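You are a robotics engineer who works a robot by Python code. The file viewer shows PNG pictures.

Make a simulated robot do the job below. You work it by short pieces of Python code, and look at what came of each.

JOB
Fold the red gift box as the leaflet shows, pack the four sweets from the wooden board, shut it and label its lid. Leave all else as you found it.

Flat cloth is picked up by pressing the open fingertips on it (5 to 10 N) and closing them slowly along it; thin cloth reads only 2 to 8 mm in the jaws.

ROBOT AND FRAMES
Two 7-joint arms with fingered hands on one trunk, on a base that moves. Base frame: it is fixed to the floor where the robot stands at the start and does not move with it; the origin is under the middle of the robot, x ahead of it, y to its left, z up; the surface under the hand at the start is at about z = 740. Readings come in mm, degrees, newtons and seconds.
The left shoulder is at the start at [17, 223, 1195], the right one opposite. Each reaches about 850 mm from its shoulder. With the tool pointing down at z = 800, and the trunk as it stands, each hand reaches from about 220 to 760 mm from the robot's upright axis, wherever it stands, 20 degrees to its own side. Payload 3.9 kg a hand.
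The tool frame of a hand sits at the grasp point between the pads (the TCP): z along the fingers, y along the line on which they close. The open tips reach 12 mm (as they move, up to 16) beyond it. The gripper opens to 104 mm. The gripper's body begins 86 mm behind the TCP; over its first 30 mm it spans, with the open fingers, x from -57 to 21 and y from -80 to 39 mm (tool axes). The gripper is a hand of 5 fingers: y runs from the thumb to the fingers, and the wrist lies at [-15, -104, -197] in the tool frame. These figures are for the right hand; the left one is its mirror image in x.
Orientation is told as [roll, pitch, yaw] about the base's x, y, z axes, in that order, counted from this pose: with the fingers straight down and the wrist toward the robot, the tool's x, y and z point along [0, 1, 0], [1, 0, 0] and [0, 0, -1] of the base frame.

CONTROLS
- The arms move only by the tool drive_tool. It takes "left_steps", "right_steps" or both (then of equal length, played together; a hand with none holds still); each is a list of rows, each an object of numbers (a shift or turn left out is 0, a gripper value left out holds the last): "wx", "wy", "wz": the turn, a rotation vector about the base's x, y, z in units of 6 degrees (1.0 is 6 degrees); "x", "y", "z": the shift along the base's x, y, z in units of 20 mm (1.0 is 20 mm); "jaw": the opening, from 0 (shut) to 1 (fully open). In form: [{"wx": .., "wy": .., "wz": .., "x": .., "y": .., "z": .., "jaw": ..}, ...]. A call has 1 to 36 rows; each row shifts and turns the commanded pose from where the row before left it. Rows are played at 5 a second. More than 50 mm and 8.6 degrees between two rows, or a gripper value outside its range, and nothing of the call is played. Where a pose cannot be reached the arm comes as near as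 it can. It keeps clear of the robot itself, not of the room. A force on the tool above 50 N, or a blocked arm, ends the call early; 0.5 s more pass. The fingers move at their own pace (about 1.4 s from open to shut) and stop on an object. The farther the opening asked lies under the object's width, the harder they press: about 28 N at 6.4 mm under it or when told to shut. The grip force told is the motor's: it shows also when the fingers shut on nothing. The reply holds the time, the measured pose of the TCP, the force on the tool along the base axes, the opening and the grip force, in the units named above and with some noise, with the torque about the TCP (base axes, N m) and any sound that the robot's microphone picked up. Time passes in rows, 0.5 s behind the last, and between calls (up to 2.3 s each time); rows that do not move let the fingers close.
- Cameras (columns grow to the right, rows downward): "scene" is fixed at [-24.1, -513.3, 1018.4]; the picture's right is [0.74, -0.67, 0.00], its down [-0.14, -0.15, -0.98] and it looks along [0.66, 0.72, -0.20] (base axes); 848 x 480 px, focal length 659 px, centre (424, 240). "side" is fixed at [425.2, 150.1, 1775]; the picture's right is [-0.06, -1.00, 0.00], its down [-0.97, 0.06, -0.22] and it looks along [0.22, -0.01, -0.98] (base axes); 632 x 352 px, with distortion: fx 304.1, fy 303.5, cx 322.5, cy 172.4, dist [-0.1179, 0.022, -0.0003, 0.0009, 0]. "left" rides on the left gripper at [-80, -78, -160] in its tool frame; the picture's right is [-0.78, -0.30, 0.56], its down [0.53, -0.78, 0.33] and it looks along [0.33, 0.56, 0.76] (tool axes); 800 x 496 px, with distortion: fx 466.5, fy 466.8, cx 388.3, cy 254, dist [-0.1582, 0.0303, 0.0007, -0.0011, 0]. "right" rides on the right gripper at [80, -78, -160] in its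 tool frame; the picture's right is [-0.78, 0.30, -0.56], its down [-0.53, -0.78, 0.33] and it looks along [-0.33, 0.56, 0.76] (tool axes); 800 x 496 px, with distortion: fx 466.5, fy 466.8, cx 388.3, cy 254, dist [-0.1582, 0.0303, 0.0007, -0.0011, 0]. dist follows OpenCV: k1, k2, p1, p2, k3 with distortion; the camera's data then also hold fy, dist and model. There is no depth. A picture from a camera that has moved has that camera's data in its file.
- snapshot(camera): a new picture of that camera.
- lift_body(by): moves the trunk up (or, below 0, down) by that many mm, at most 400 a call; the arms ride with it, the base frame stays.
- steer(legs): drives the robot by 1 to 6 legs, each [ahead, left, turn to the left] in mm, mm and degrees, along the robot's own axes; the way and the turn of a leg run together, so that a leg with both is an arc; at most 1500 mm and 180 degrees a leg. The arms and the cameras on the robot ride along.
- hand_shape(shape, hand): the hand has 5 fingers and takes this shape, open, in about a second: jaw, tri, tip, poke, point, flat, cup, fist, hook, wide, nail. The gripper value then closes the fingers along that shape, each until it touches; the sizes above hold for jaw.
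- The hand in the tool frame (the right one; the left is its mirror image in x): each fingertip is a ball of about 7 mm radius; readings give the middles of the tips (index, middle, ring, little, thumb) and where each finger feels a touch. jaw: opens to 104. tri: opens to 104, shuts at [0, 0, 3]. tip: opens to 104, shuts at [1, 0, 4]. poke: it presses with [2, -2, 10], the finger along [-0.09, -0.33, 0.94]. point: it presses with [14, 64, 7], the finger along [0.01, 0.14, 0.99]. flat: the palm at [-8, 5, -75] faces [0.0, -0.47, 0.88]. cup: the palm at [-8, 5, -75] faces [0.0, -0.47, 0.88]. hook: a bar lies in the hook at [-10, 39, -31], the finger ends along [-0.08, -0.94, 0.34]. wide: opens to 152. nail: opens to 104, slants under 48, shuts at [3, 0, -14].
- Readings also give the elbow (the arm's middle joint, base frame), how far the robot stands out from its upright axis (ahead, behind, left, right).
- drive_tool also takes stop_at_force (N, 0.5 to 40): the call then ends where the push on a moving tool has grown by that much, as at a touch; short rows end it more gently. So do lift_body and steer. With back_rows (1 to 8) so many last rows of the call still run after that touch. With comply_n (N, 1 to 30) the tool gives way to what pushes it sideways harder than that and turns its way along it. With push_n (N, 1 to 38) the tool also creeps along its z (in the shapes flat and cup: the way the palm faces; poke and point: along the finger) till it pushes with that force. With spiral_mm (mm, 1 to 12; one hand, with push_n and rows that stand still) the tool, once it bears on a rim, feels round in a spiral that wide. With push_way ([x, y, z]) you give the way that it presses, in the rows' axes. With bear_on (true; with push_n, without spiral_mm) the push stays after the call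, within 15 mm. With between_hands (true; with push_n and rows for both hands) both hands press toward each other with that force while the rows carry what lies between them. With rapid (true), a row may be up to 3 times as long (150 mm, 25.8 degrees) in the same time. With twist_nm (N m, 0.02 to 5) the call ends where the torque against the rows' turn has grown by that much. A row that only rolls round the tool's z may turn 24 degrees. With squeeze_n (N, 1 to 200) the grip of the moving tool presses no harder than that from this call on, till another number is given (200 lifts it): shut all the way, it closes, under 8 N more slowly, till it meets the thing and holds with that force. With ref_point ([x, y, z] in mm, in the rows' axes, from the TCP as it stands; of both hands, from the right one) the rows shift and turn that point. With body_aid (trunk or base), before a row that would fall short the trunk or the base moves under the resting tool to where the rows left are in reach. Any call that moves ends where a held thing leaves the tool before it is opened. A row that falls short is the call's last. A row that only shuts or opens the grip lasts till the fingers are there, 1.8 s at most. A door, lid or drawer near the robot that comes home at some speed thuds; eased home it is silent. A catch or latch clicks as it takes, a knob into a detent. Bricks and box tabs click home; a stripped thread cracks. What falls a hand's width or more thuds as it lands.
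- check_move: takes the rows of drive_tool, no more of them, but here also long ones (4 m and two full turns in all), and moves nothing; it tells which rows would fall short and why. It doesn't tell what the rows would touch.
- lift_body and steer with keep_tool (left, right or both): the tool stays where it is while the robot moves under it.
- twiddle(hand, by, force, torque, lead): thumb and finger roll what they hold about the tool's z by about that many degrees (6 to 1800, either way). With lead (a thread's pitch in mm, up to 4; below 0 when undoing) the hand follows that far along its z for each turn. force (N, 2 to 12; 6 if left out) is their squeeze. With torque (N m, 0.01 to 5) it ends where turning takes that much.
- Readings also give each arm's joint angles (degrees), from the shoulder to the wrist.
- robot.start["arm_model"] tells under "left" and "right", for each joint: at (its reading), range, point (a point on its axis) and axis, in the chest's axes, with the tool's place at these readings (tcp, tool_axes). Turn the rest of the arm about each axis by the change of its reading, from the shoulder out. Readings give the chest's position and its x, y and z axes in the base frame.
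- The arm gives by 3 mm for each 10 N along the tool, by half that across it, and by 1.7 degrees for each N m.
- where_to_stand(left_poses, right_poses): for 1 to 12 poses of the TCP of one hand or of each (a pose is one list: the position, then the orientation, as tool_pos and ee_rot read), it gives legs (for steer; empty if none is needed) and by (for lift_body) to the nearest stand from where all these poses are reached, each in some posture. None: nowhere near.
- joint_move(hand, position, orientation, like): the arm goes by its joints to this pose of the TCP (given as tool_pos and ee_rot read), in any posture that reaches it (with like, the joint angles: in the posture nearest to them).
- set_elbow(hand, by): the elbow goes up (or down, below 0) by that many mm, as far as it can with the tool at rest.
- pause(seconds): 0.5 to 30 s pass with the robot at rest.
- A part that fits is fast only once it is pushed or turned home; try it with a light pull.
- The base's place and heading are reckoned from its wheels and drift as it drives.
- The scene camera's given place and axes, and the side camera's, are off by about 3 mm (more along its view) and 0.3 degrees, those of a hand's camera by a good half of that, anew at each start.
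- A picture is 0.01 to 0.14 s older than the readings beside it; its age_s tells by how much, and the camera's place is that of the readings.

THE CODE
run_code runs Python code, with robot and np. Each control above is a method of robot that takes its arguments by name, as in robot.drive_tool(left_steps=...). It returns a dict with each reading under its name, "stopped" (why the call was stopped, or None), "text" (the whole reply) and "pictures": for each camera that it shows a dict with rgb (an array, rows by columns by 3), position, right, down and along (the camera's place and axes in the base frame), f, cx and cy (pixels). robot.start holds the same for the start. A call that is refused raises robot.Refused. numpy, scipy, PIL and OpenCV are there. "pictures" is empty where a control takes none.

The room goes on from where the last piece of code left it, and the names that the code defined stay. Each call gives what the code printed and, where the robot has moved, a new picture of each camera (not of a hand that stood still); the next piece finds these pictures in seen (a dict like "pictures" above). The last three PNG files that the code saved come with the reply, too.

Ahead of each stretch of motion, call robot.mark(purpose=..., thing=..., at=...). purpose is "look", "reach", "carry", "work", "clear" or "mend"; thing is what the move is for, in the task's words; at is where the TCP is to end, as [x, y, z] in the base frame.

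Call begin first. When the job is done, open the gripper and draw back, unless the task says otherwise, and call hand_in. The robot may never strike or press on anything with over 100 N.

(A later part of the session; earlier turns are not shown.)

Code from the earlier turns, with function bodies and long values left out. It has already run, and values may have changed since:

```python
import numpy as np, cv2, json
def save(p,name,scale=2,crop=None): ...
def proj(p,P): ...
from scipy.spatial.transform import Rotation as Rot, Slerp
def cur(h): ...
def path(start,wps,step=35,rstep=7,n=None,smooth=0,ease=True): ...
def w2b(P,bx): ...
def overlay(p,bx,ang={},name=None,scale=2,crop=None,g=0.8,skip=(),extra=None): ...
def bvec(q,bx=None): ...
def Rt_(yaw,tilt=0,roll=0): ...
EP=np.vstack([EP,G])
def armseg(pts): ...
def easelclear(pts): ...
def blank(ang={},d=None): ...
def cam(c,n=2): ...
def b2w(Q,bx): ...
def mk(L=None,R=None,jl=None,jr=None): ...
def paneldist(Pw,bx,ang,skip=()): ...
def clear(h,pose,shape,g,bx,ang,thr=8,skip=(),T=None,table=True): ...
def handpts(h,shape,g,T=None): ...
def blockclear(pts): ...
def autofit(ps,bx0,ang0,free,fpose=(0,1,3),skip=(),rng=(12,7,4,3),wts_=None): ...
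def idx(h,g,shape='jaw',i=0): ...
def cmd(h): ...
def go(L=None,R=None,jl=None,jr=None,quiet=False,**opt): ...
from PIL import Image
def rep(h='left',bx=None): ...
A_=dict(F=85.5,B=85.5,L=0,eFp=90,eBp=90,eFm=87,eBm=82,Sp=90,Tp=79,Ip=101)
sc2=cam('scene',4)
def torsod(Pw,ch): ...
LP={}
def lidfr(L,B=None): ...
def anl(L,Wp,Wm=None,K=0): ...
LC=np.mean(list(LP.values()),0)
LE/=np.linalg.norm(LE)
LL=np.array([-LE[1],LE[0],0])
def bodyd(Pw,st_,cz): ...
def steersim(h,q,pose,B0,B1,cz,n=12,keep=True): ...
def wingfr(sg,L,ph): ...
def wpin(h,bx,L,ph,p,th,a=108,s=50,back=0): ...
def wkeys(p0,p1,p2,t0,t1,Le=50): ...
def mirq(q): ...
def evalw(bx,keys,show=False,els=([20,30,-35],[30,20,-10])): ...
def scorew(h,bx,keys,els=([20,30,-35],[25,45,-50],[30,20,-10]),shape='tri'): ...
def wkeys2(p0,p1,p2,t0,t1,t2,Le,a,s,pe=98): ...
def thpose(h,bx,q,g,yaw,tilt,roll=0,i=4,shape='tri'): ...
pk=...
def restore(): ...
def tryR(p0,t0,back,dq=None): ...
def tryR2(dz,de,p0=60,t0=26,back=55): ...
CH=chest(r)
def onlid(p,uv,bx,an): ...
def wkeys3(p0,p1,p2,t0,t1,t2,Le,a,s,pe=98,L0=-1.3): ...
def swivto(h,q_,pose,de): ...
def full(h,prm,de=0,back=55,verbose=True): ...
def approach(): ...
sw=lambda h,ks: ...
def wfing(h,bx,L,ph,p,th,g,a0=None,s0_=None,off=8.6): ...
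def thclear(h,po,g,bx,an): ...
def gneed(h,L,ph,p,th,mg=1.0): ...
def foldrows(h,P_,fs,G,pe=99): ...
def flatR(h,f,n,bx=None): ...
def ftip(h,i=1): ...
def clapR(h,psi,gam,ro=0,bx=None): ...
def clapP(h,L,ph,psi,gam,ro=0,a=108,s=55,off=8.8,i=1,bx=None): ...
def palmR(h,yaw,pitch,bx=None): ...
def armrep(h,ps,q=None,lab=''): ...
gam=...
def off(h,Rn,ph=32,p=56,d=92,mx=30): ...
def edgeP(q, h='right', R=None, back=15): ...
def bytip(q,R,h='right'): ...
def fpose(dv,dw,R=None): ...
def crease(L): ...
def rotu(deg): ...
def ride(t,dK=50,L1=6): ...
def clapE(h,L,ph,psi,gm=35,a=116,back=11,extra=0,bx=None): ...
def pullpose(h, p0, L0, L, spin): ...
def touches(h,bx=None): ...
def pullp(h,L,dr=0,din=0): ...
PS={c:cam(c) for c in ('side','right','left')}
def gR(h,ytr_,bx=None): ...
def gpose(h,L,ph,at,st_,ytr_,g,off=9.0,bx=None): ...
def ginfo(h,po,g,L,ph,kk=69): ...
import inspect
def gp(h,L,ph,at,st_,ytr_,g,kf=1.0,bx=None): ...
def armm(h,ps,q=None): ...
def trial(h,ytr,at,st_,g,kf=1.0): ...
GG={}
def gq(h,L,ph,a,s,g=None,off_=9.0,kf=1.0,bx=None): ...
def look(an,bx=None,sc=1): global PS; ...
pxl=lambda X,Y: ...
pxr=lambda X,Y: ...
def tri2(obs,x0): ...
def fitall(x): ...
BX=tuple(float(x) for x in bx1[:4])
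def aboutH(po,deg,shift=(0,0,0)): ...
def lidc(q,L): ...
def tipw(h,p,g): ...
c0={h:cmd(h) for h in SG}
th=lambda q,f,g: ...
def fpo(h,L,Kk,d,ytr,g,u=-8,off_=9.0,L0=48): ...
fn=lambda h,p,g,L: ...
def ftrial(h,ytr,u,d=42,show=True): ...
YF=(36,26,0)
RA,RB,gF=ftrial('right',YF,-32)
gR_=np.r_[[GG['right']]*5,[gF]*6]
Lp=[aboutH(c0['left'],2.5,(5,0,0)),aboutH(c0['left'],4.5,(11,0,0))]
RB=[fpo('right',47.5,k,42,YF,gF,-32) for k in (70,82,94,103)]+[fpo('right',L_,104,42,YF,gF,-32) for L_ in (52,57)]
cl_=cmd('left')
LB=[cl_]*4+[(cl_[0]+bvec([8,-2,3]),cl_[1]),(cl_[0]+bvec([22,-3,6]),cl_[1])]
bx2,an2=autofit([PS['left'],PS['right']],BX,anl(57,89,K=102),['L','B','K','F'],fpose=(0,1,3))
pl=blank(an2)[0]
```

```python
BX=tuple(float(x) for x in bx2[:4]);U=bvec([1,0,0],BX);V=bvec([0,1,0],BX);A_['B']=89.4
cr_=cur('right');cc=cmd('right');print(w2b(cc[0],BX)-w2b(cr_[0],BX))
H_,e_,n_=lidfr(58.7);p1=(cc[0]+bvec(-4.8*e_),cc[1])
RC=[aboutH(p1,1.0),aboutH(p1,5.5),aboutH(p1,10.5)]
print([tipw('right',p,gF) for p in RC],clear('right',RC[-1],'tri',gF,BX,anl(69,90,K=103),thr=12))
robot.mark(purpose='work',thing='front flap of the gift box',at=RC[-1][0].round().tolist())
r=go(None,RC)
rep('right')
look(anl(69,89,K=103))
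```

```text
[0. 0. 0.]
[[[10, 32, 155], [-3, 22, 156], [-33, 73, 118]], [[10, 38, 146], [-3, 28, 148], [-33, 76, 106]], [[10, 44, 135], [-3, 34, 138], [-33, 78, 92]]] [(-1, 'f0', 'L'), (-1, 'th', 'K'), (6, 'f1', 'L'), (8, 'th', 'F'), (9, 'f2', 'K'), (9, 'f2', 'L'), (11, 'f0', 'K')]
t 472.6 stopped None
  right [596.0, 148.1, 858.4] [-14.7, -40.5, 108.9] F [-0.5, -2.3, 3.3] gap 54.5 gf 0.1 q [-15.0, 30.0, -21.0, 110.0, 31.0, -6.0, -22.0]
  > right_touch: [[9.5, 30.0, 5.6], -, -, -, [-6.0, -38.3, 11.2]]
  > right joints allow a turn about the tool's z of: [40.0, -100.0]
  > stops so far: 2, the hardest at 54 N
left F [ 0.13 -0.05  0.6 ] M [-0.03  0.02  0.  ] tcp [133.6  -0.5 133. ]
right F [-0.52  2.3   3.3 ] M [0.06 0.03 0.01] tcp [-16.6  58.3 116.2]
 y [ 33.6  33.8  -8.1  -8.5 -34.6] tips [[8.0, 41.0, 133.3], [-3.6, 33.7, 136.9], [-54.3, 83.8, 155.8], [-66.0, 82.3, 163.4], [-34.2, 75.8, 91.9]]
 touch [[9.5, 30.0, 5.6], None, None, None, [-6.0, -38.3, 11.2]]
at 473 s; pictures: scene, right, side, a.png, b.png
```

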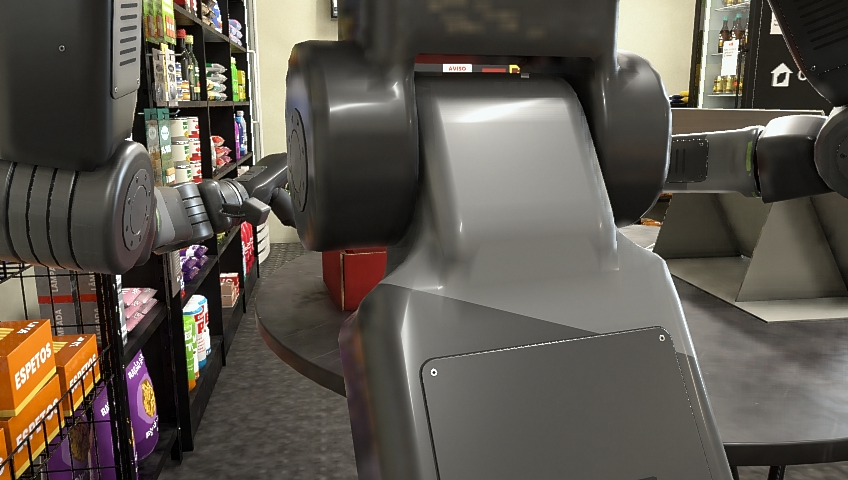

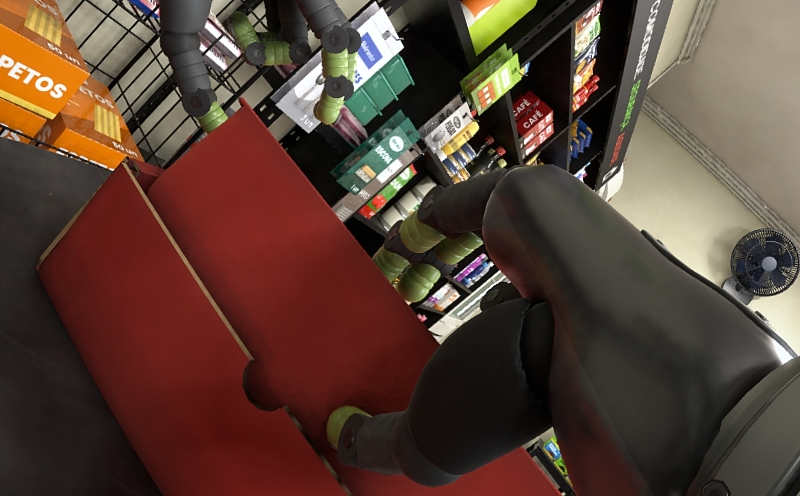

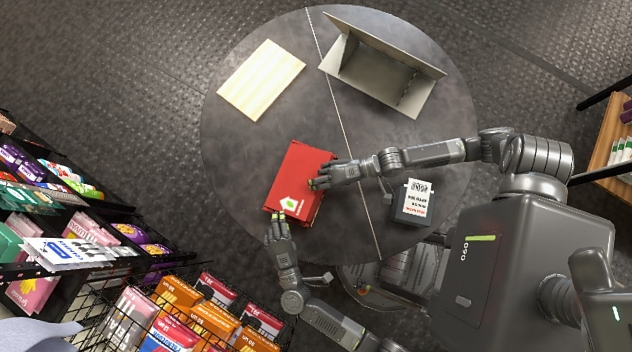

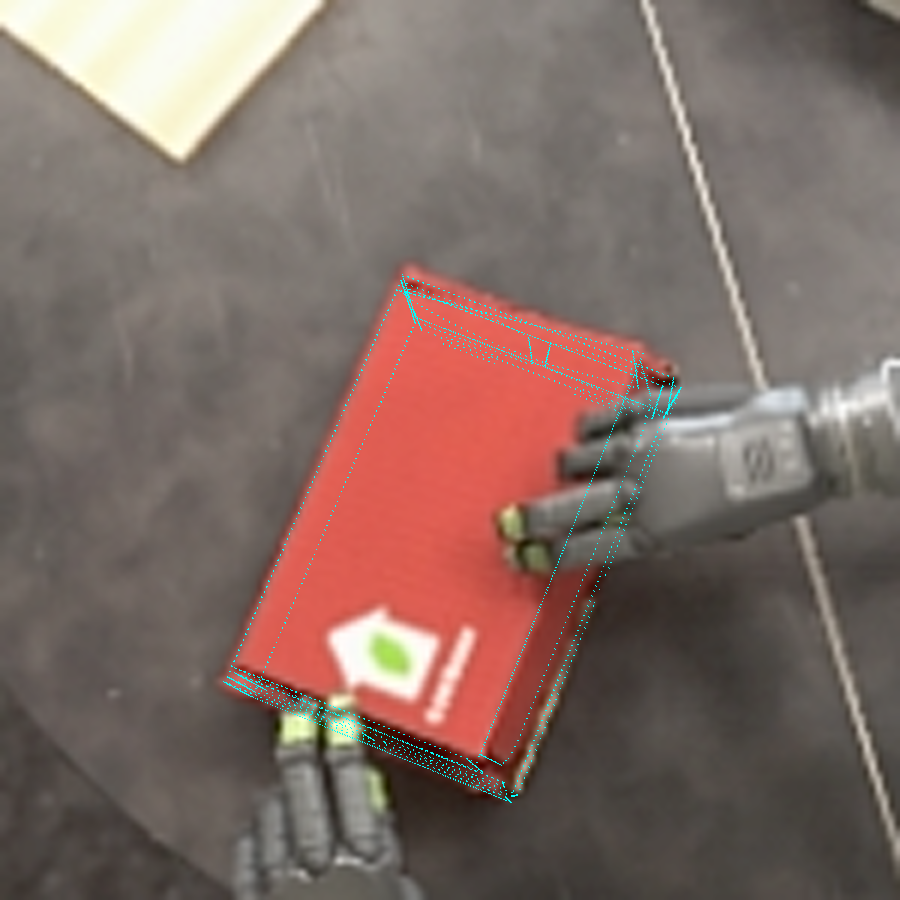

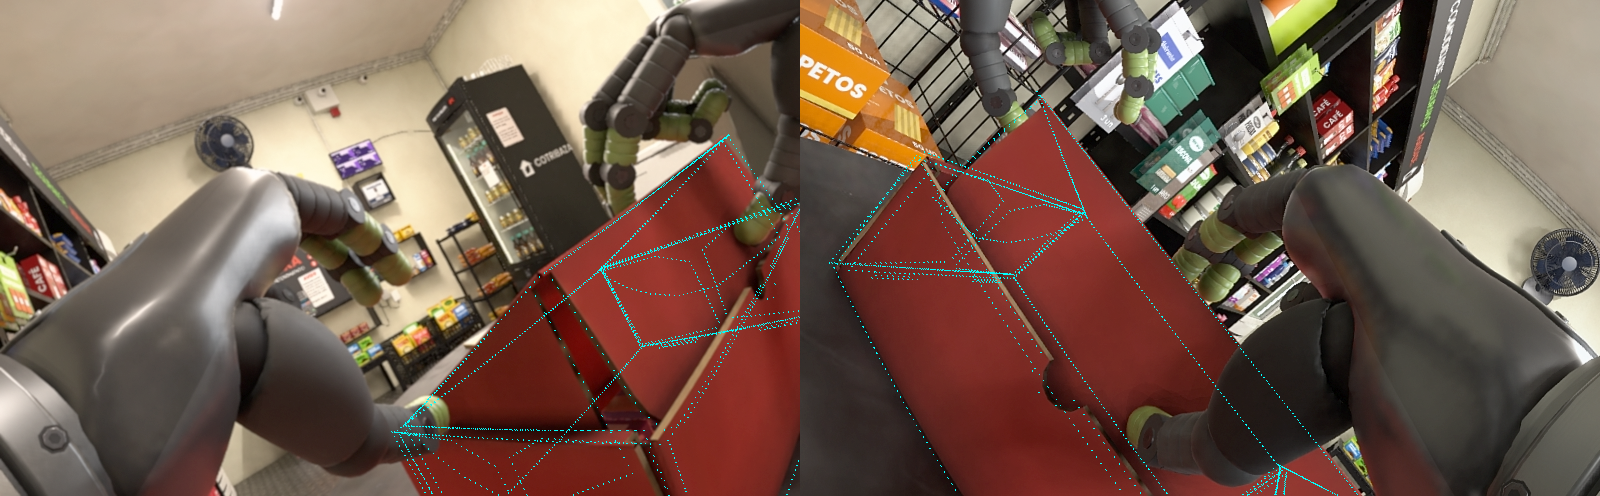

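```python
R0_=cmd('right')[1];ix=idx('right',gF,'tri',0);print(tipw('right',cmd('right'),gF))
ip=lambda q,back:(b2w(q,BX)-(rotu(-back)@R0_)@ix,rotu(-back)@R0_)
RD=[ip([9,45,132],8),ip([9,48,127],16),ip([8,52,116],23),ip([8,55,104],28),ip([8,57,95],30)]
for p,L_ in zip(RD,(69.5,72,77,82.5,87)): print(tipw('right',p,gF),clear('right',p,'tri',gF,BX,anl(L_,90,K=95),thr=14))
RE=[ip([8,57.5,w],30) for w in (90,86,83,80)]
armrep('right',RD+RE);print(robot.check_move(**mk(None,RD+RE))['text'][:100])
robot.mark(purpose='work',thing='lid of the gift box',at=RE[1][0].round().tolist())
r=go(None,RD);rep('right')
r=go(None,RE,stop_at_force=7);rep('right');print(r['text'][:600])
look(anl(90.6,90,K=90))
```

```text
[[10, 44, 135], [-3, 34, 138], [-33, 78, 92]]
[[9, 45, 132], [-5, 35, 134], [-34, 85, 94]] [(-3, 'f0', 'L'), (0, 'th', 'K'), (2, 'f1', 'L'), (8, 'th', 'F'), (10, 'f0', 'K'), (10, 'f2', 'K'), (10, 'f2', 'L')]
[[9, 48, 127], [-5, 38, 127], [-34, 92, 95]] [(-3, 'f0', 'L'), (1, 'f1', 'L'), (9, 'th', 'K'), (10, 'f0', 'K'), (10, 'th', 'F')]
[[8, 52, 116], [-6, 42, 115], [-35, 100, 90]] [(-2, 'f0', 'L'), (-1, 'f1', 'L'), (10, 'f0', 'K'), (10, 'th', 'F')]
[[8, 55, 104], [-6, 45, 102], [-35, 105, 82]] [(-2, 'f0', 'L'), (-2, 'f1', 'L'), (10, 'f0', 'K'), (11, 'th', 'F')]
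[[8, 57, 95], [-6, 47, 93], [-35, 108, 75]] [(-2, 'f1', 'L'), (0, 'f0', 'L'), (11, 'f0', 'K'), (14, 'th', 'F')]
 right err 0 margin 28 |q6| 18 easel 217 rack 698 block 138 torso 137 q [-10.  27. -17. 111.  38. -40. -12.] elb [ 652. -325.  976.]
every row is in reach
right fingertips at the last pose, as now bent (base frame): [[574.0, 160.0, 8
t 474.1 stopped None
  right [588.5, 130.2, 827.7] [6.6, -17.0, 98.9] F [0.1, 1.3, 2.9] gap 54.5 gf 0.0 q [-9.0, 28.0, -17.0, 112.0, 39.0, -41.0, -11.0]
  > right_touch: [-, [-13.0, 36.5, 11.6], -, -, -]
  > right joints allow a turn about the tool's z of: [40.0, -270.0]
  > stops so far: 2, the hardest at 54 N
left F [0.05 0.36 0.5 ] M [0.   0.   0.01] tcp [134.3  -0.4 132.1]
right F [ 0.46 -1.22  2.9 ] M [-0.12 -0.03  0.02] tcp [-17.4  77.7  85.5]
 y [ 33.6  35.9  -8.1  -8.5 -34.6] tips [[8.6, 55.6, 93.0], [-4.4, 43.5, 91.7], [-55.2, 79.8, 132.4], [-66.9, 74.6, 138.3], [-35.2, 104.8, 73.0]]
 touch [None, [-13.0, 36.5, 11.6], None, None, None]
t 475.7 stopped stopped in row 4 (right hand): the force on the tool changed by as much as was asked; the commanded pose now lies on the row's line, as far along as the tool got
  right [586.5, 129.0, 819.2] [6.4, -17.6, 98.9] F [-0.7, -0.5, 4.7] gap 53.3 gf 0.0 q [-9.0, 28.0, -18.0, 111.0, 39.0, -39.0, -12.0]
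  > right_touch: [-, [-13.4, 32.4, 12.2], -, -, -]
  > right joints allow a turn about the tool's z of: [40.0, -270.0]
  > stops so far: 2, the hardest at 54 N
  > stopped in row 4 (right hand): the force on the tool changed by as much as was asked; the commanded pose now lies on the row's line, as far along as the tool got
left F [-0.1  -0.49  0.6 ] M [ 0.02 -0.01  0.05] tcp [ 1.343e+02 -1.000e-01  1.323e+02]
right F [0.42 0.75 4.7 ] M [-0.13 -0.01 -0.03] tcp [-16.1  79.7  77. ]
 y [ 33.7  33.6  -8.1  -8.5 -34.6] tips [[9.8, 57.6, 85.3], [-4.4, 46.9, 81.9], [-54.1, 82.2, 123.8], [-65.8, 77.1, 129.6], [-33.8, 106.6, 64.2]]
 touch [None, [-13.4, 32.4, 12.2], None, None, None]
time: 475.7
left_tool_pos: [484.0, 264.9, 874.5]
left_ee_rot: [-10.0, -58.1, 21.2]
left_wrist_force: [0.3, 0.4, 0.6]
left_moment: [-0.01, 0.02, 0.05]
left_finger_gap: 49.2
left_finger_force: 0.0
left_shape: tri
left_fingertips: [[-8.6, 32.0, 3.5], [9.5, 31.2, 3.9], [24.9, -8.1, -55.0], [35.8, -7.5, -62.6], [0.0, -31.5, 3.4]]
left_joint angles: [6.6, 8.0, -15.3, 77.2, 116.5, -44.2, -102.8]
left_elbow: [99.9, -11.1, 950.0]
right_tool_pos: [586.5, 129.0, 819.2]
right_ee_rot: [6.4, -17.6, 98.9]
right_wrist_force: [-0.7, -0.5, 4.7]
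right_moment: [0.12, -0.05, -0.03]
right_finger_gap: 53.3
right_fin
at 476 s; pictures: scene, right, side, a.png, b.png
```

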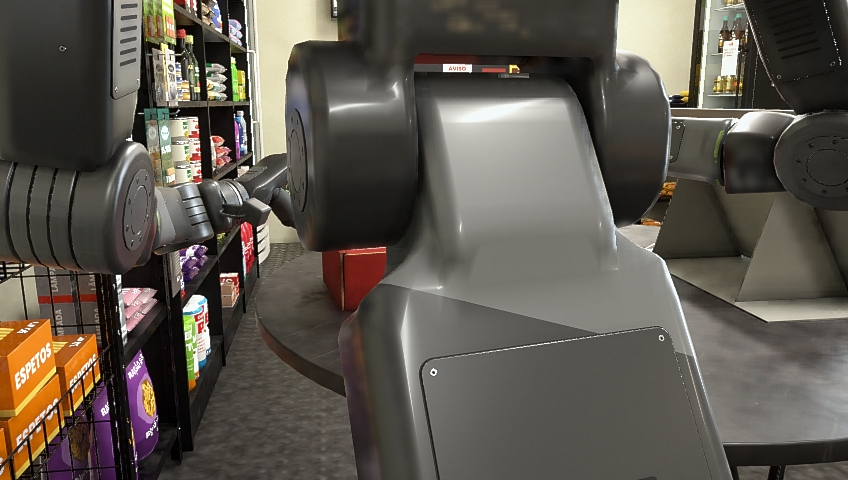

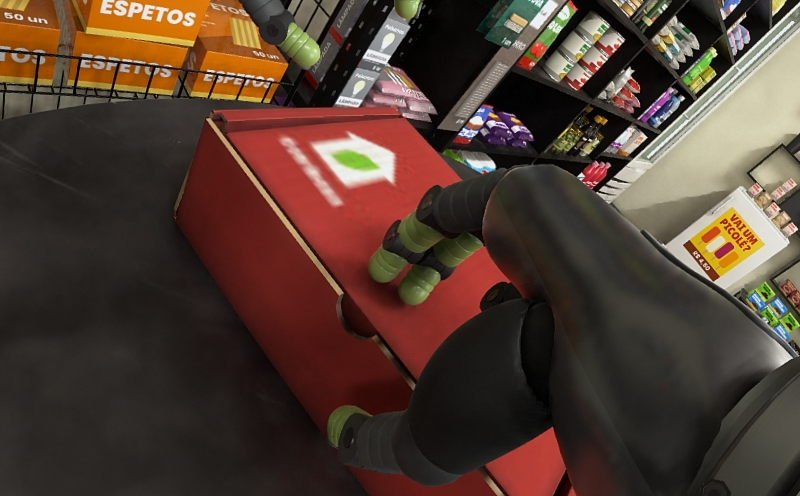

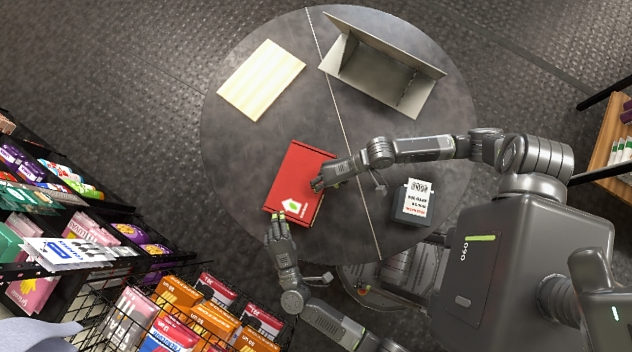

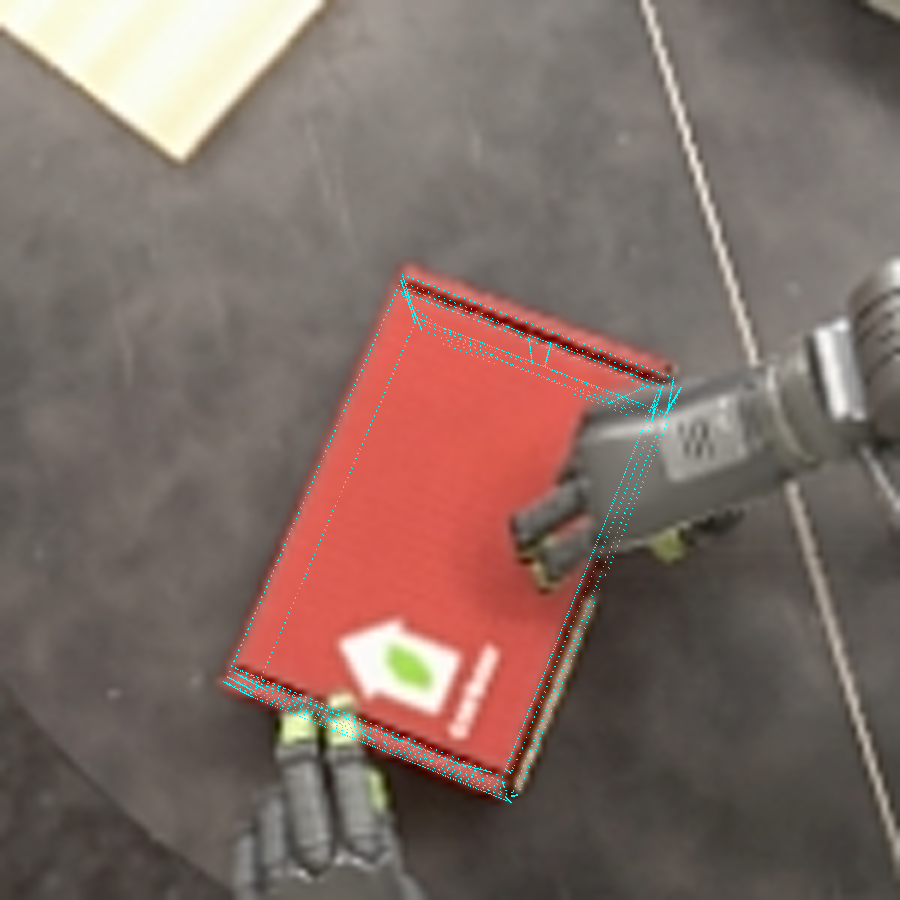

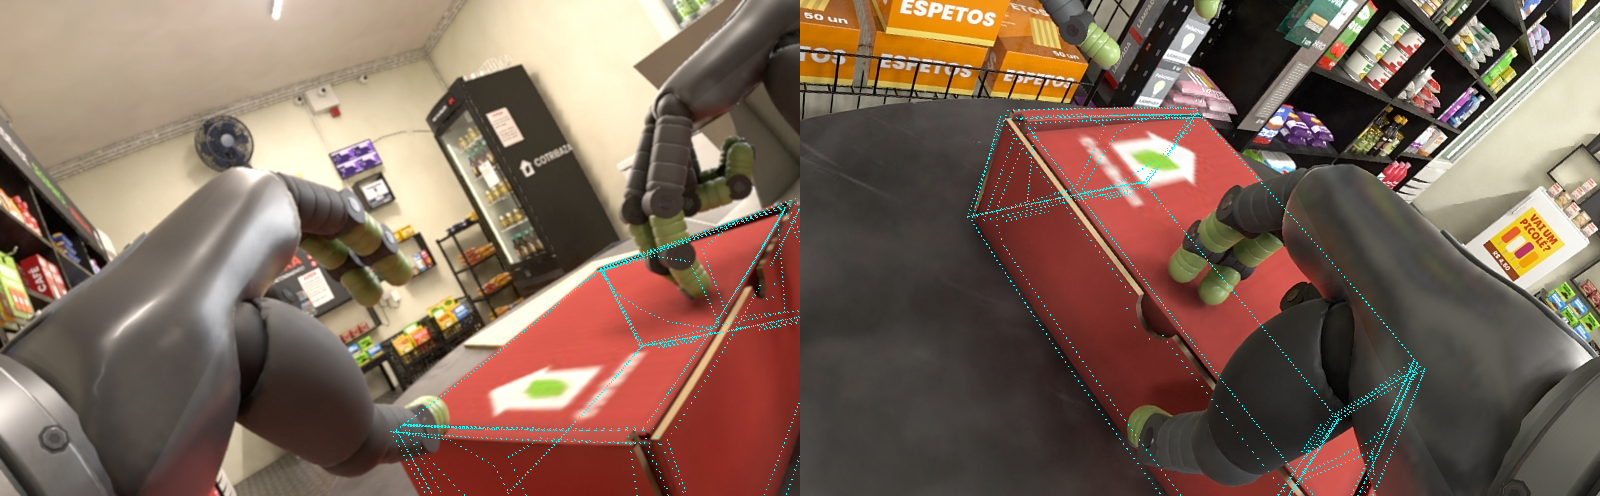

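```python
cc=cmd('right');RF=[(cc[0]+bvec(d),cc[1]) for d in ([0,0,5],[-1,1,14],[-6,5,30])]
robot.mark(purpose='clear',thing='lid of the gift box',at=RF[-1][0].round().tolist())
r=go(None,RF);rep('right')
look(anl(90.6,90,K=90))
```

```text
t 476.8 stopped None
  right [590.6, 122.8, 849.3] [6.4, -17.0, 98.7] F [1.0, -0.4, 0.5] gap 54.2 gf 0.0 q [-10.0, 30.0, -16.0, 117.0, 38.0, -45.0, -8.0]
  > right joints allow a turn about the tool's z of: [40.0, -270.0]
  > stops so far: 2, the hardest at 54 N
left F [0.19 0.31 0.4 ] M [ 0.03  0.   -0.01] tcp [134.2  -0.5 132.2]
right F [-1.08 -0.06  0.5 ] M [0.01 0.04 0.  ] tcp [-22.4  83.5 107.1]
 y [ 33.7  34.1  -8.1  -8.5 -34.6] tips [[3.4, 61.4, 115.1], [-10.1, 51.2, 113.3], [-60.1, 85.8, 154.1], [-71.8, 80.7, 160.0], [-40.1, 110.7, 94.6]]
 touch None
at 477 s; pictures: scene, right, side, a.png, b.png
```

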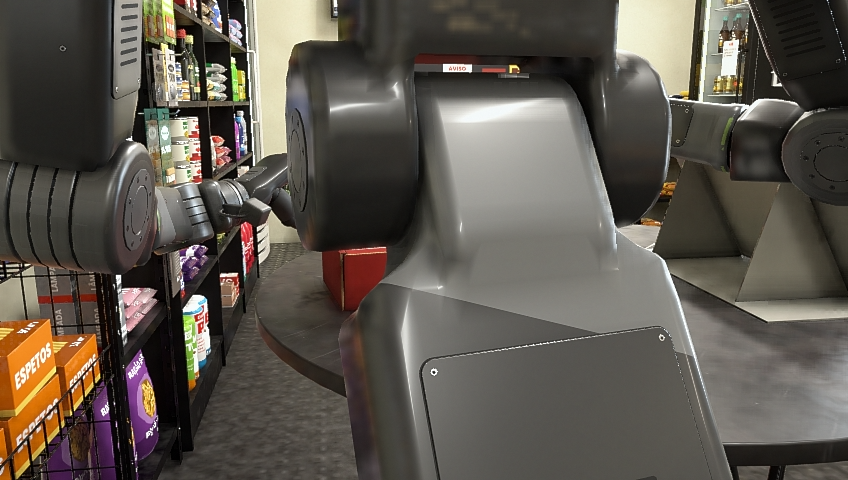

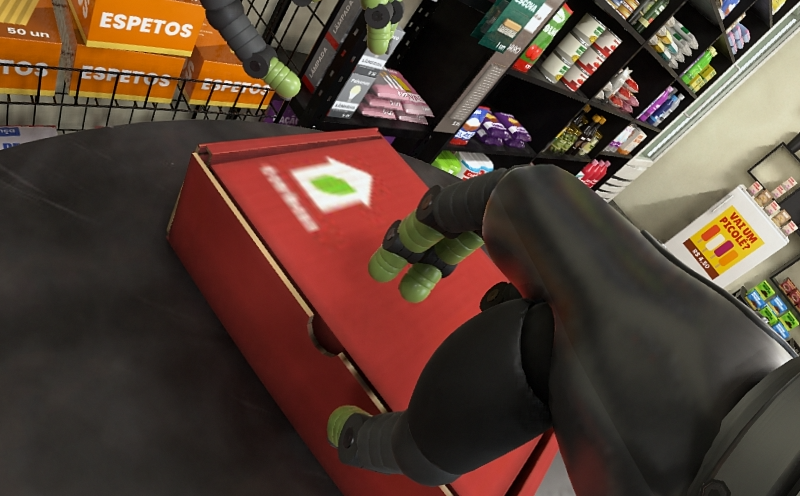

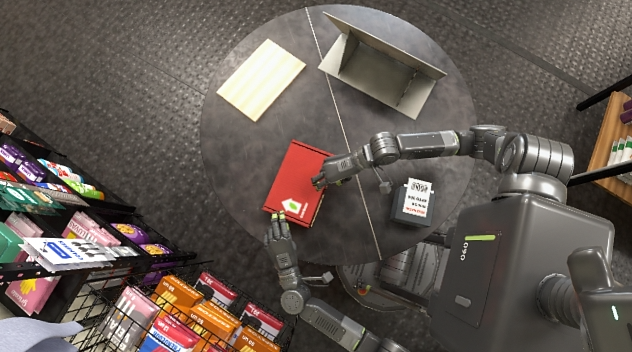

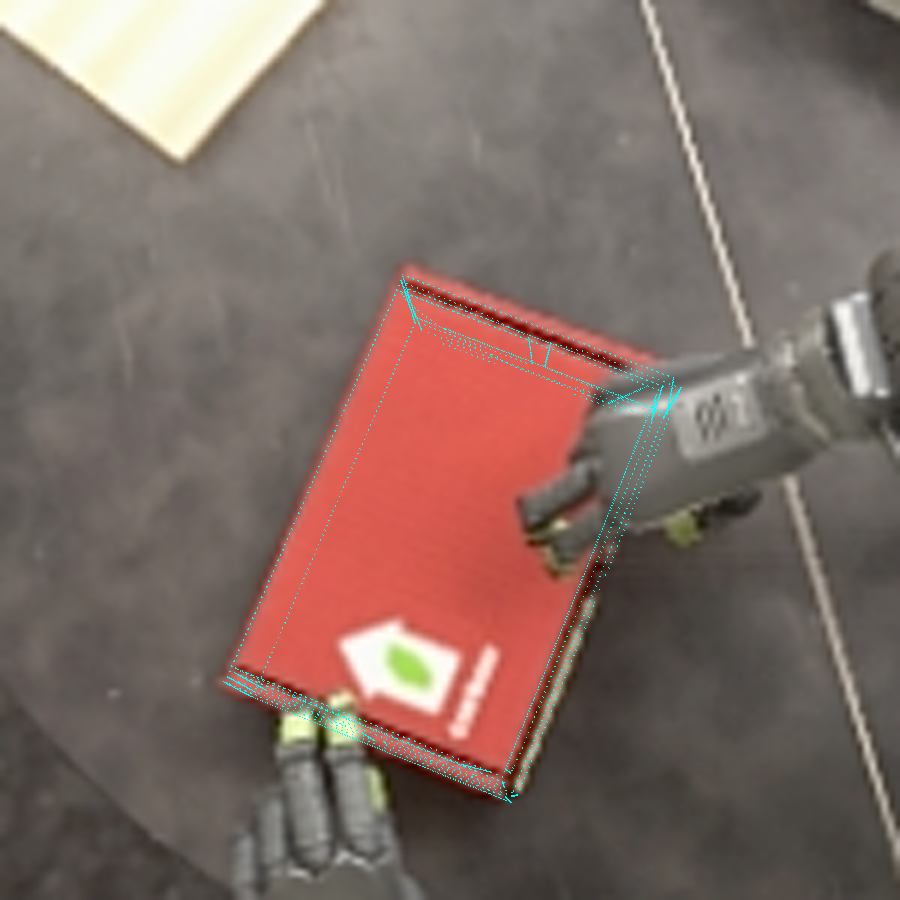

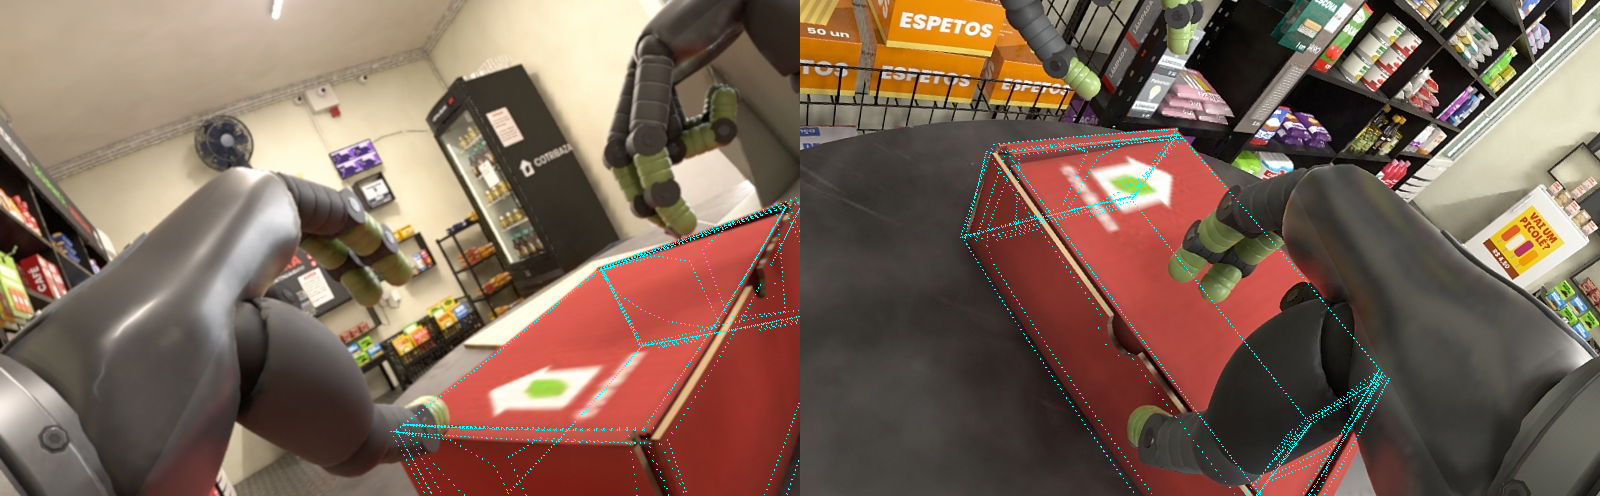

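```python
import os,glob
fs=sorted(glob.glob('/workdir/runs/start0/*'),key=os.path.getmtime);print(len(fs),[os.path.basename(f) for f in fs if not os.path.basename(f)[0].isdigit()][:60],[os.path.basename(f) for f in fs[-8:]])
print(LC,LE,LL,type(LP),np.shape(LP) if not isinstance(LP,dict) else list(LP)[:10]);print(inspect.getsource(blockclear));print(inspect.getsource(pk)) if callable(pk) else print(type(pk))
p=cam('side',4);save(p,'a.png',scale=10,crop=(375,165,455,240))
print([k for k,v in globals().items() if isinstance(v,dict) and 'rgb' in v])
```

```text
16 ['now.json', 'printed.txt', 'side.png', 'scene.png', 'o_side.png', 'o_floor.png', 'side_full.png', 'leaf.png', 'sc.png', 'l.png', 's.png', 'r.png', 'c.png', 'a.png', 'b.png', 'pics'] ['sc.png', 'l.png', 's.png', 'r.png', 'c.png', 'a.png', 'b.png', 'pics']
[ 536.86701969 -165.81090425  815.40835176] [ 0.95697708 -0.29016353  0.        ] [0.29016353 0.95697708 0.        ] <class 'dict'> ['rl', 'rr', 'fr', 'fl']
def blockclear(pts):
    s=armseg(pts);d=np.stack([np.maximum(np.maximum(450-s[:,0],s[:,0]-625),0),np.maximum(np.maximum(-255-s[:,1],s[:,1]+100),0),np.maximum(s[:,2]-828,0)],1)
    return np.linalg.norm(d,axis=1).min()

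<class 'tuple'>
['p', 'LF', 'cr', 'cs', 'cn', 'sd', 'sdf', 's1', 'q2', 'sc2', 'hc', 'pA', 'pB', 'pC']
at 477 s; pictures: a.png
```

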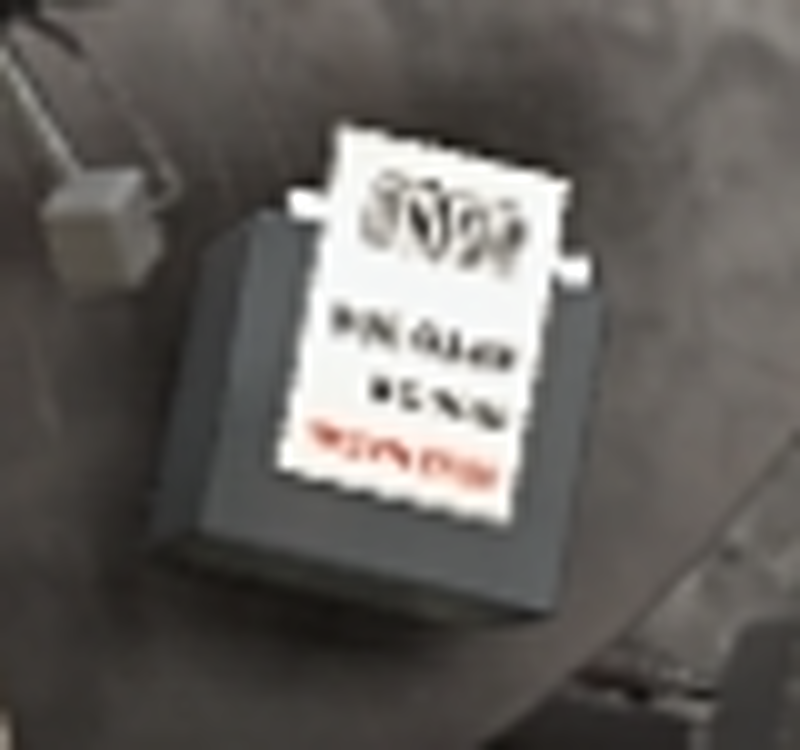

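```python
ims=[]
for k in ['LF','cr','cs','cn','sd','sdf','s1','q2','sc2','hc','pA','pB','pC']:
    p=globals()[k];uv=proj(p,LC[None])[0];z=(LC-p['position'])@p['along'];print(k,p['rgb'].shape,np.round(p['position']),uv.round(),round(z))
print(LP,pk)
print(len(os.listdir('/workdir/runs/start0/pics')),sorted(os.listdir('/workdir/runs/start0/pics'))[:12])
```

```text
LF (496, 800, 3) [1096. -399. 1291.] [224. 555.] 600
cr (496, 800, 3) [515. -87. 906.] [-10000. -10000.] 13
cs (352, 632, 3) [ 421.  148. 1777.] [417. 197.] 968
cn (480, 848, 3) [ -28. -515. 1018.] [604. 304.] 667
sd (352, 632, 3) [ 421.  148. 1777.] [417. 197.] 968
sdf (352, 632, 3) [ 421.  148. 1777.] [417. 197.] 968
s1 (352, 632, 3) [ 421.  148. 1777.] [417. 197.] 968
q2 (352, 632, 3) [ 421.  148. 1777.] [417. 197.] 968
sc2 (480, 848, 3) [ -28. -515. 1018.] [604. 304.] 667
hc (496, 800, 3) [ 801.  162. 1041.] [-10000. -10000.] -190
pA (496, 800, 3) [ 801.  161. 1041.] [-10000. -10000.] -183
pB (496, 800, 3) [ 806.  158. 1040.] [-10000. -10000.] -184
pC (496, 800, 3) [953. 378. 920.] [-10000. -10000.] -293
{'rl': array([ 493.60717633, -112.3040864 ,  815.9018967 ]), 'rr': array([ 470.63515961, -186.11891289,  815.56507437]), 'fr': array([ 579.66636592, -220.0256469 ,  815.14911834]), 'fl': array([ 603.55937691, -144.7949708 ,  815.01731763])} (array([ 579.93098813, -178.86826318,  815.40835176]), array([[-0.5      , -0.4330127, -0.75     ],
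       [-0.8660254,  0.25     ,  0.4330127],
       [ 0.       ,  0.8660254, -0.5      ]]))
3624 ['000_left.json', '000_left.png', '000_right.json', '000_right.png', '000_scene.json', '000_scene.png', '000_side.json', '000_side.png', '001_left.json', '001_left.png', '001_right.json', '001_right.png']
at 477 s; pictures: none, as the robot has not moved
```

```python
import json
d='/workdir/runs/start0/pics/';J=sorted(f for f in os.listdir(d) if f.endswith('.json'));print(open(d+'000_right.json').read()[:500])
cands=[]
for f in J:
    if not('left' in f or 'right' in f): continue
    j=json.load(open(d+f))
    try:
        pos=np.array(j['position']);z=(LC-pos)@np.array(j['along']);x=(LC-pos)@np.array(j['right'])/z;y=(LC-pos)@np.array(j['down'])/z
    except Exception as e: print(f,j.keys());break
    if z>50 and abs(x)<0.8 and abs(y)<0.5: cands.append((round(z),f,pos.round().tolist(),round(x,2),round(y,2)))
cands.sort();seenp=set()
for c in cands:
    k=tuple(np.round(np.array(c[2])/30))
    if k in seenp: continue
    seenp.add(k);print(c)
    if len(seenp)>14: break
```

```text
{"position": [424.9, 114.6, 1070.8], "right": [0.2946, -0.7764, 0.5571], "down": [-0.7774, -0.5338, -0.3328], "along": [0.5558, -0.335, -0.7608], "f": 466.5, "cx": 388.3, "cy": 254.0, "fy": 466.8, "dist": [-0.1582, 0.0303, 0.0007, -0.0011, 0], "model": "radial", "age_s": 0.04}
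(350, '000_right.json', [425.0, 115.0, 1071.0], np.float64(0.31), np.float64(0.42))
(364, '069_right.json', [422.0, 38.0, 1116.0], np.float64(0.07), np.float64(0.29))
at 477 s; pictures: none, as the robot has not moved
```

```python
im=np.array(Image.open(d+'000_right.png').convert('RGB'));save(gam(im,0.8),'a.png',scale=3.5,crop=(380,330,680,496))
im=np.array(Image.open(d+'069_right.png').convert('RGB'));save(gam(im,0.8),'b.png',scale=3.5,crop=(280,260,580,496))
save(gam(sc2['rgb'],0.8),'c.png',scale=6,crop=(510,270,710,400))
```

```text
at 477 s; pictures: a.png, b.png, c.png
```

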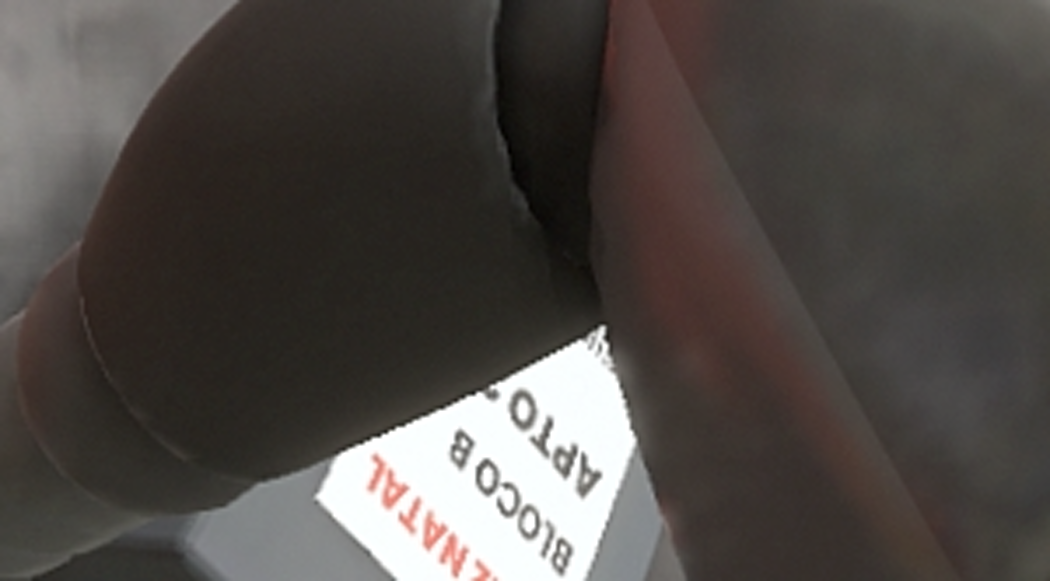

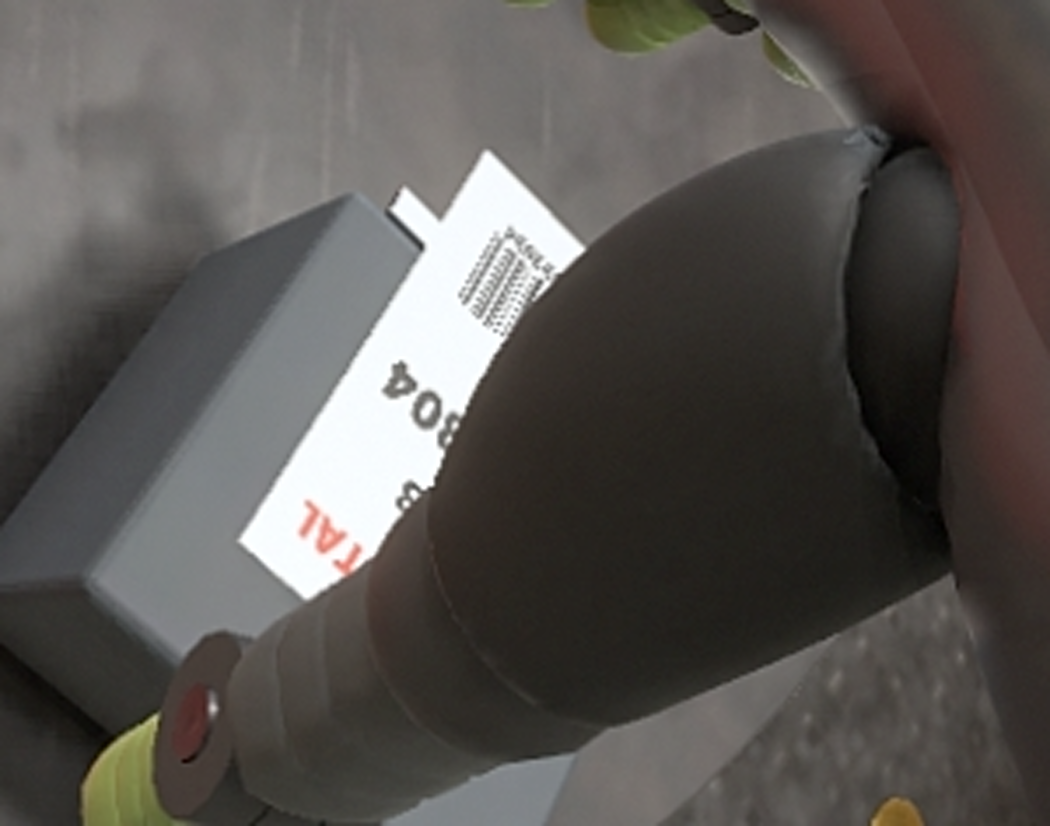

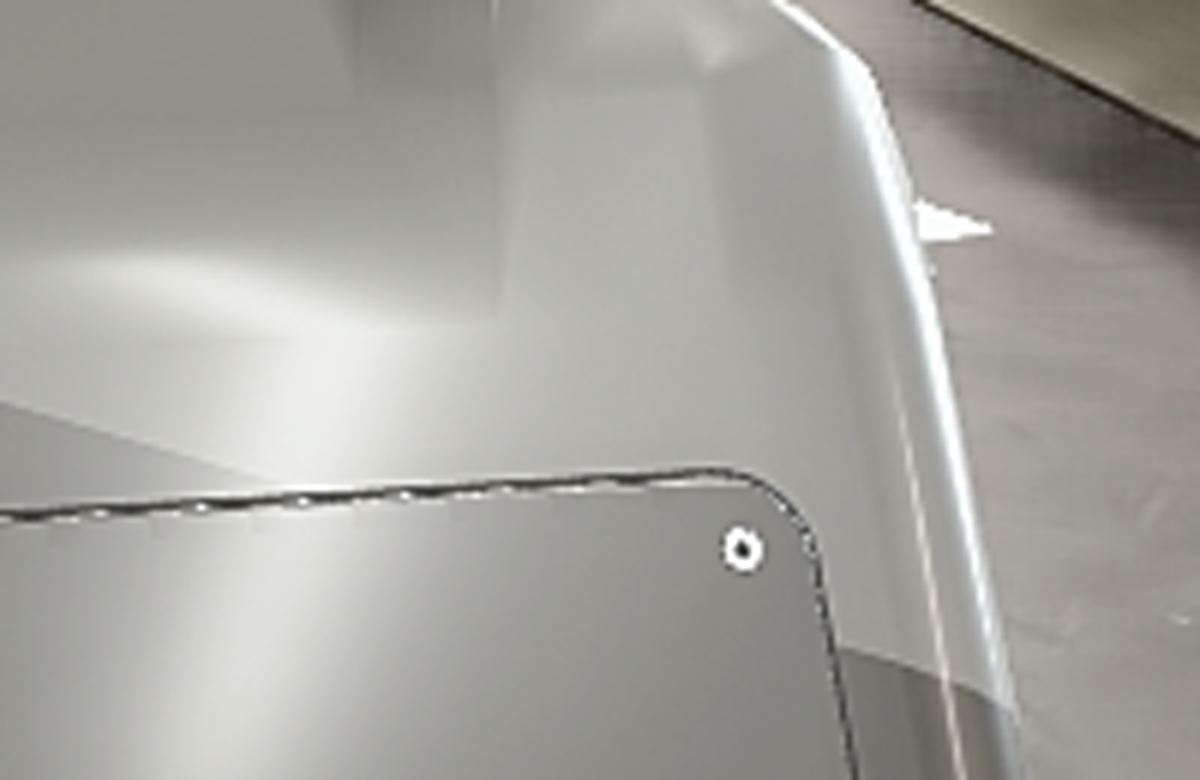

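```python
def lab2w(e,l,z): return np.array([LC[0],LC[1],0])+e*LE+l*LL+[0,0,z]
def blockd(Pw):
    q=np.c_[(Pw-LC)@LE,(Pw-LC)@LL,Pw[:,2]]
    d1=np.linalg.norm(np.c_[np.maximum(np.maximum(-85-q[:,0],q[:,0]-24),0),np.maximum(np.abs(q[:,1])-62,0),np.maximum(q[:,2]-814,0)],axis=1)
    d2=np.linalg.norm(np.c_[np.maximum(np.maximum(20-q[:,0],q[:,0]-29),0),np.maximum(np.abs(q[:,1])-50,0),np.maximum(np.maximum(q[:,2]-815,808-q[:,2]),0)],axis=1)
    return np.minimum(d1,d2)
def hrep(h,ps,gs,shape='tri'):
    o=[]
    for p,g in zip(ps,np.broadcast_to(gs,len(ps))):
        P,Rr,N=handpts(h,shape,g);Pw=p[0]+P@p[1].T
        o.append([(blockd(Pw)-Rr).min(),(Pw[:,2]-740-Rr).min(),(np.linalg.norm(Pw[::3,None]-EP[None],axis=2).min(1)-Rr[::3]).min(),(np.min(list(paneldist(Pw,BX,anl(93,90,K=90),()).values()),0)-Rr).min(),(torsod(Pw,CH)-Rr).min()])
    o=np.round(o).astype(int)
    for k,n in enumerate(['block','table','easel','box','torso']): print('   ',n,o[:,k].tolist())
for yw,tl in ((150,60),(158,60),(163,60),(150,54)):
    Rk=Rt_(yw,tl);pick=(lab2w(45,0,815.4),Rk);pre=(lab2w(88,-6,822),Rk)
    sl=Slerp([0,1],Rot.from_matrix([cur('right')[1],Rk]))
    ps=path(cur('right'),[(np.array([612,20,872.]),sl(0.3).as_matrix()),(np.array([630,-110,860.]),sl(0.7).as_matrix()),pre],n=13,smooth=1)+path(pre,[pick],n=2)
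    o=armrep('right',ps,lab=str((yw,tl)));print('   arm easel',[round(easelclear(x[3])) for x in o],'wrist',o[-1][3][5].round(),'low',round(min(armseg(x[3])[:,2].min() for x in o)));hrep('right',ps,30)
```

```text
(150, 60) right err 0 margin 12 |q6| 18 easel 106 rack 723 block 147 torso 167 q [ -36.   35.    3.   79.  134.  -98. -133.] elb [ 651. -445. 1041.]
   arm easel [196, 172, 147, 139, 138, 129, 119, 111, 106, 107, 112, 117, 123, 140, 159] wrist [ 781. -277.  824.] low 824
    block [169, 158, 139, 120, 102, 86, 71, 60, 55, 52, 46, 43, 43, 23, 11]
    table [96, 100, 104, 108, 108, 105, 101, 98, 92, 83, 71, 56, 42, 39, 36]
    easel [223, 196, 169, 140, 112, 90, 74, 64, 58, 59, 64, 70, 75, 93, 112]
    box [29, 35, 50, 69, 88, 108, 128, 149, 170, 190, 210, 230, 244, 236, 230]
    torso [84, 72, 75, 91, 117, 144, 129, 118, 112, 111, 117, 127, 135, 116, 99]
(158, 60) right err 0 margin 9 |q6| 18 easel 97 rack 724 block 151 torso 169 q [ -31.   38.   -2.   77.  132. -101. -132.] elb [ 672. -427. 1037.]
   arm easel [194, 166, 139, 135, 130, 119, 109, 101, 97, 98, 102, 107, 111, 131, 147] wrist [ 792. -249.  824.] low 824
    block [169, 158, 138, 119, 102, 85, 69, 60, 55, 51, 46, 44, 43, 24, 11]
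    table [96, 100, 105, 108, 108, 104, 101, 97, 92, 82, 71, 55, 42, 39, 36]
    easel [222, 192, 162, 133, 105, 83, 68, 57, 50, 50, 54, 59, 63, 83, 100]
    box [30, 36, 52, 72, 92, 110, 128, 148, 168, 187, 207, 225, 238, 231, 226]
    torso [84, 74, 81, 102, 130, 143, 126, 116, 111, 112, 118, 129, 135, 117, 99]
(163, 60) right err 0 margin 7 |q6| 19 easel 92 rack 725 block 153 torso 170 q [ -28.   39.   -5.   76.  131. -103. -131.] elb [ 683. -414. 1035.]
   arm easel [192, 162, 135, 132, 124, 113, 103, 96, 92, 93, 98, 104, 108, 123, 131] wrist [ 798. -230.  824.] low 824
    block [169, 157, 137, 118, 101, 85, 69, 60, 56, 51, 47, 44, 43, 24, 10]
    table [96, 100, 105, 108, 107, 104, 101, 97, 91, 82, 70, 55, 42, 39, 36]
    easel [221, 189, 158, 129, 102, 81, 66, 55, 48, 49, 53, 59, 62, 75, 84]
    box [30, 36, 53, 74, 94, 110, 127, 147, 166, 185, 204, 222, 236, 229, 224]
    torso [84, 76, 86, 109, 138, 141, 125, 115, 111, 112, 119, 128, 135, 116, 99]
(150, 54) right err 0 margin 19 |q6| 15 easel 101 rack 722 block 153 torso 167 q [ -40.   37.    4.   85.  133.  -91. -131.] elb [ 658. -458. 1057.]
   arm easel [196, 173, 149, 135, 136, 128, 117, 108, 101, 101, 105, 110, 115, 132, 151] wrist [ 779. -276.  847.] low 847
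    block [170, 159, 139, 121, 103, 87, 71, 61, 56, 50, 44, 41, 40, 21, 9]
    table [96, 100, 105, 108, 108, 106, 102, 99, 93, 84, 72, 62, 55, 51, 48]
    easel [224, 198, 172, 143, 115, 91, 73, 61, 54, 53, 58, 62, 67, 84, 103]
    box [29, 35, 50, 68, 88, 108, 128, 148, 169, 189, 209, 228, 242, 235, 229]
    torso [84, 72, 74, 89, 114, 142, 129, 117, 110, 109, 114, 124, 131, 113, 96]
at 477 s; pictures: none, as the robot has not moved
```

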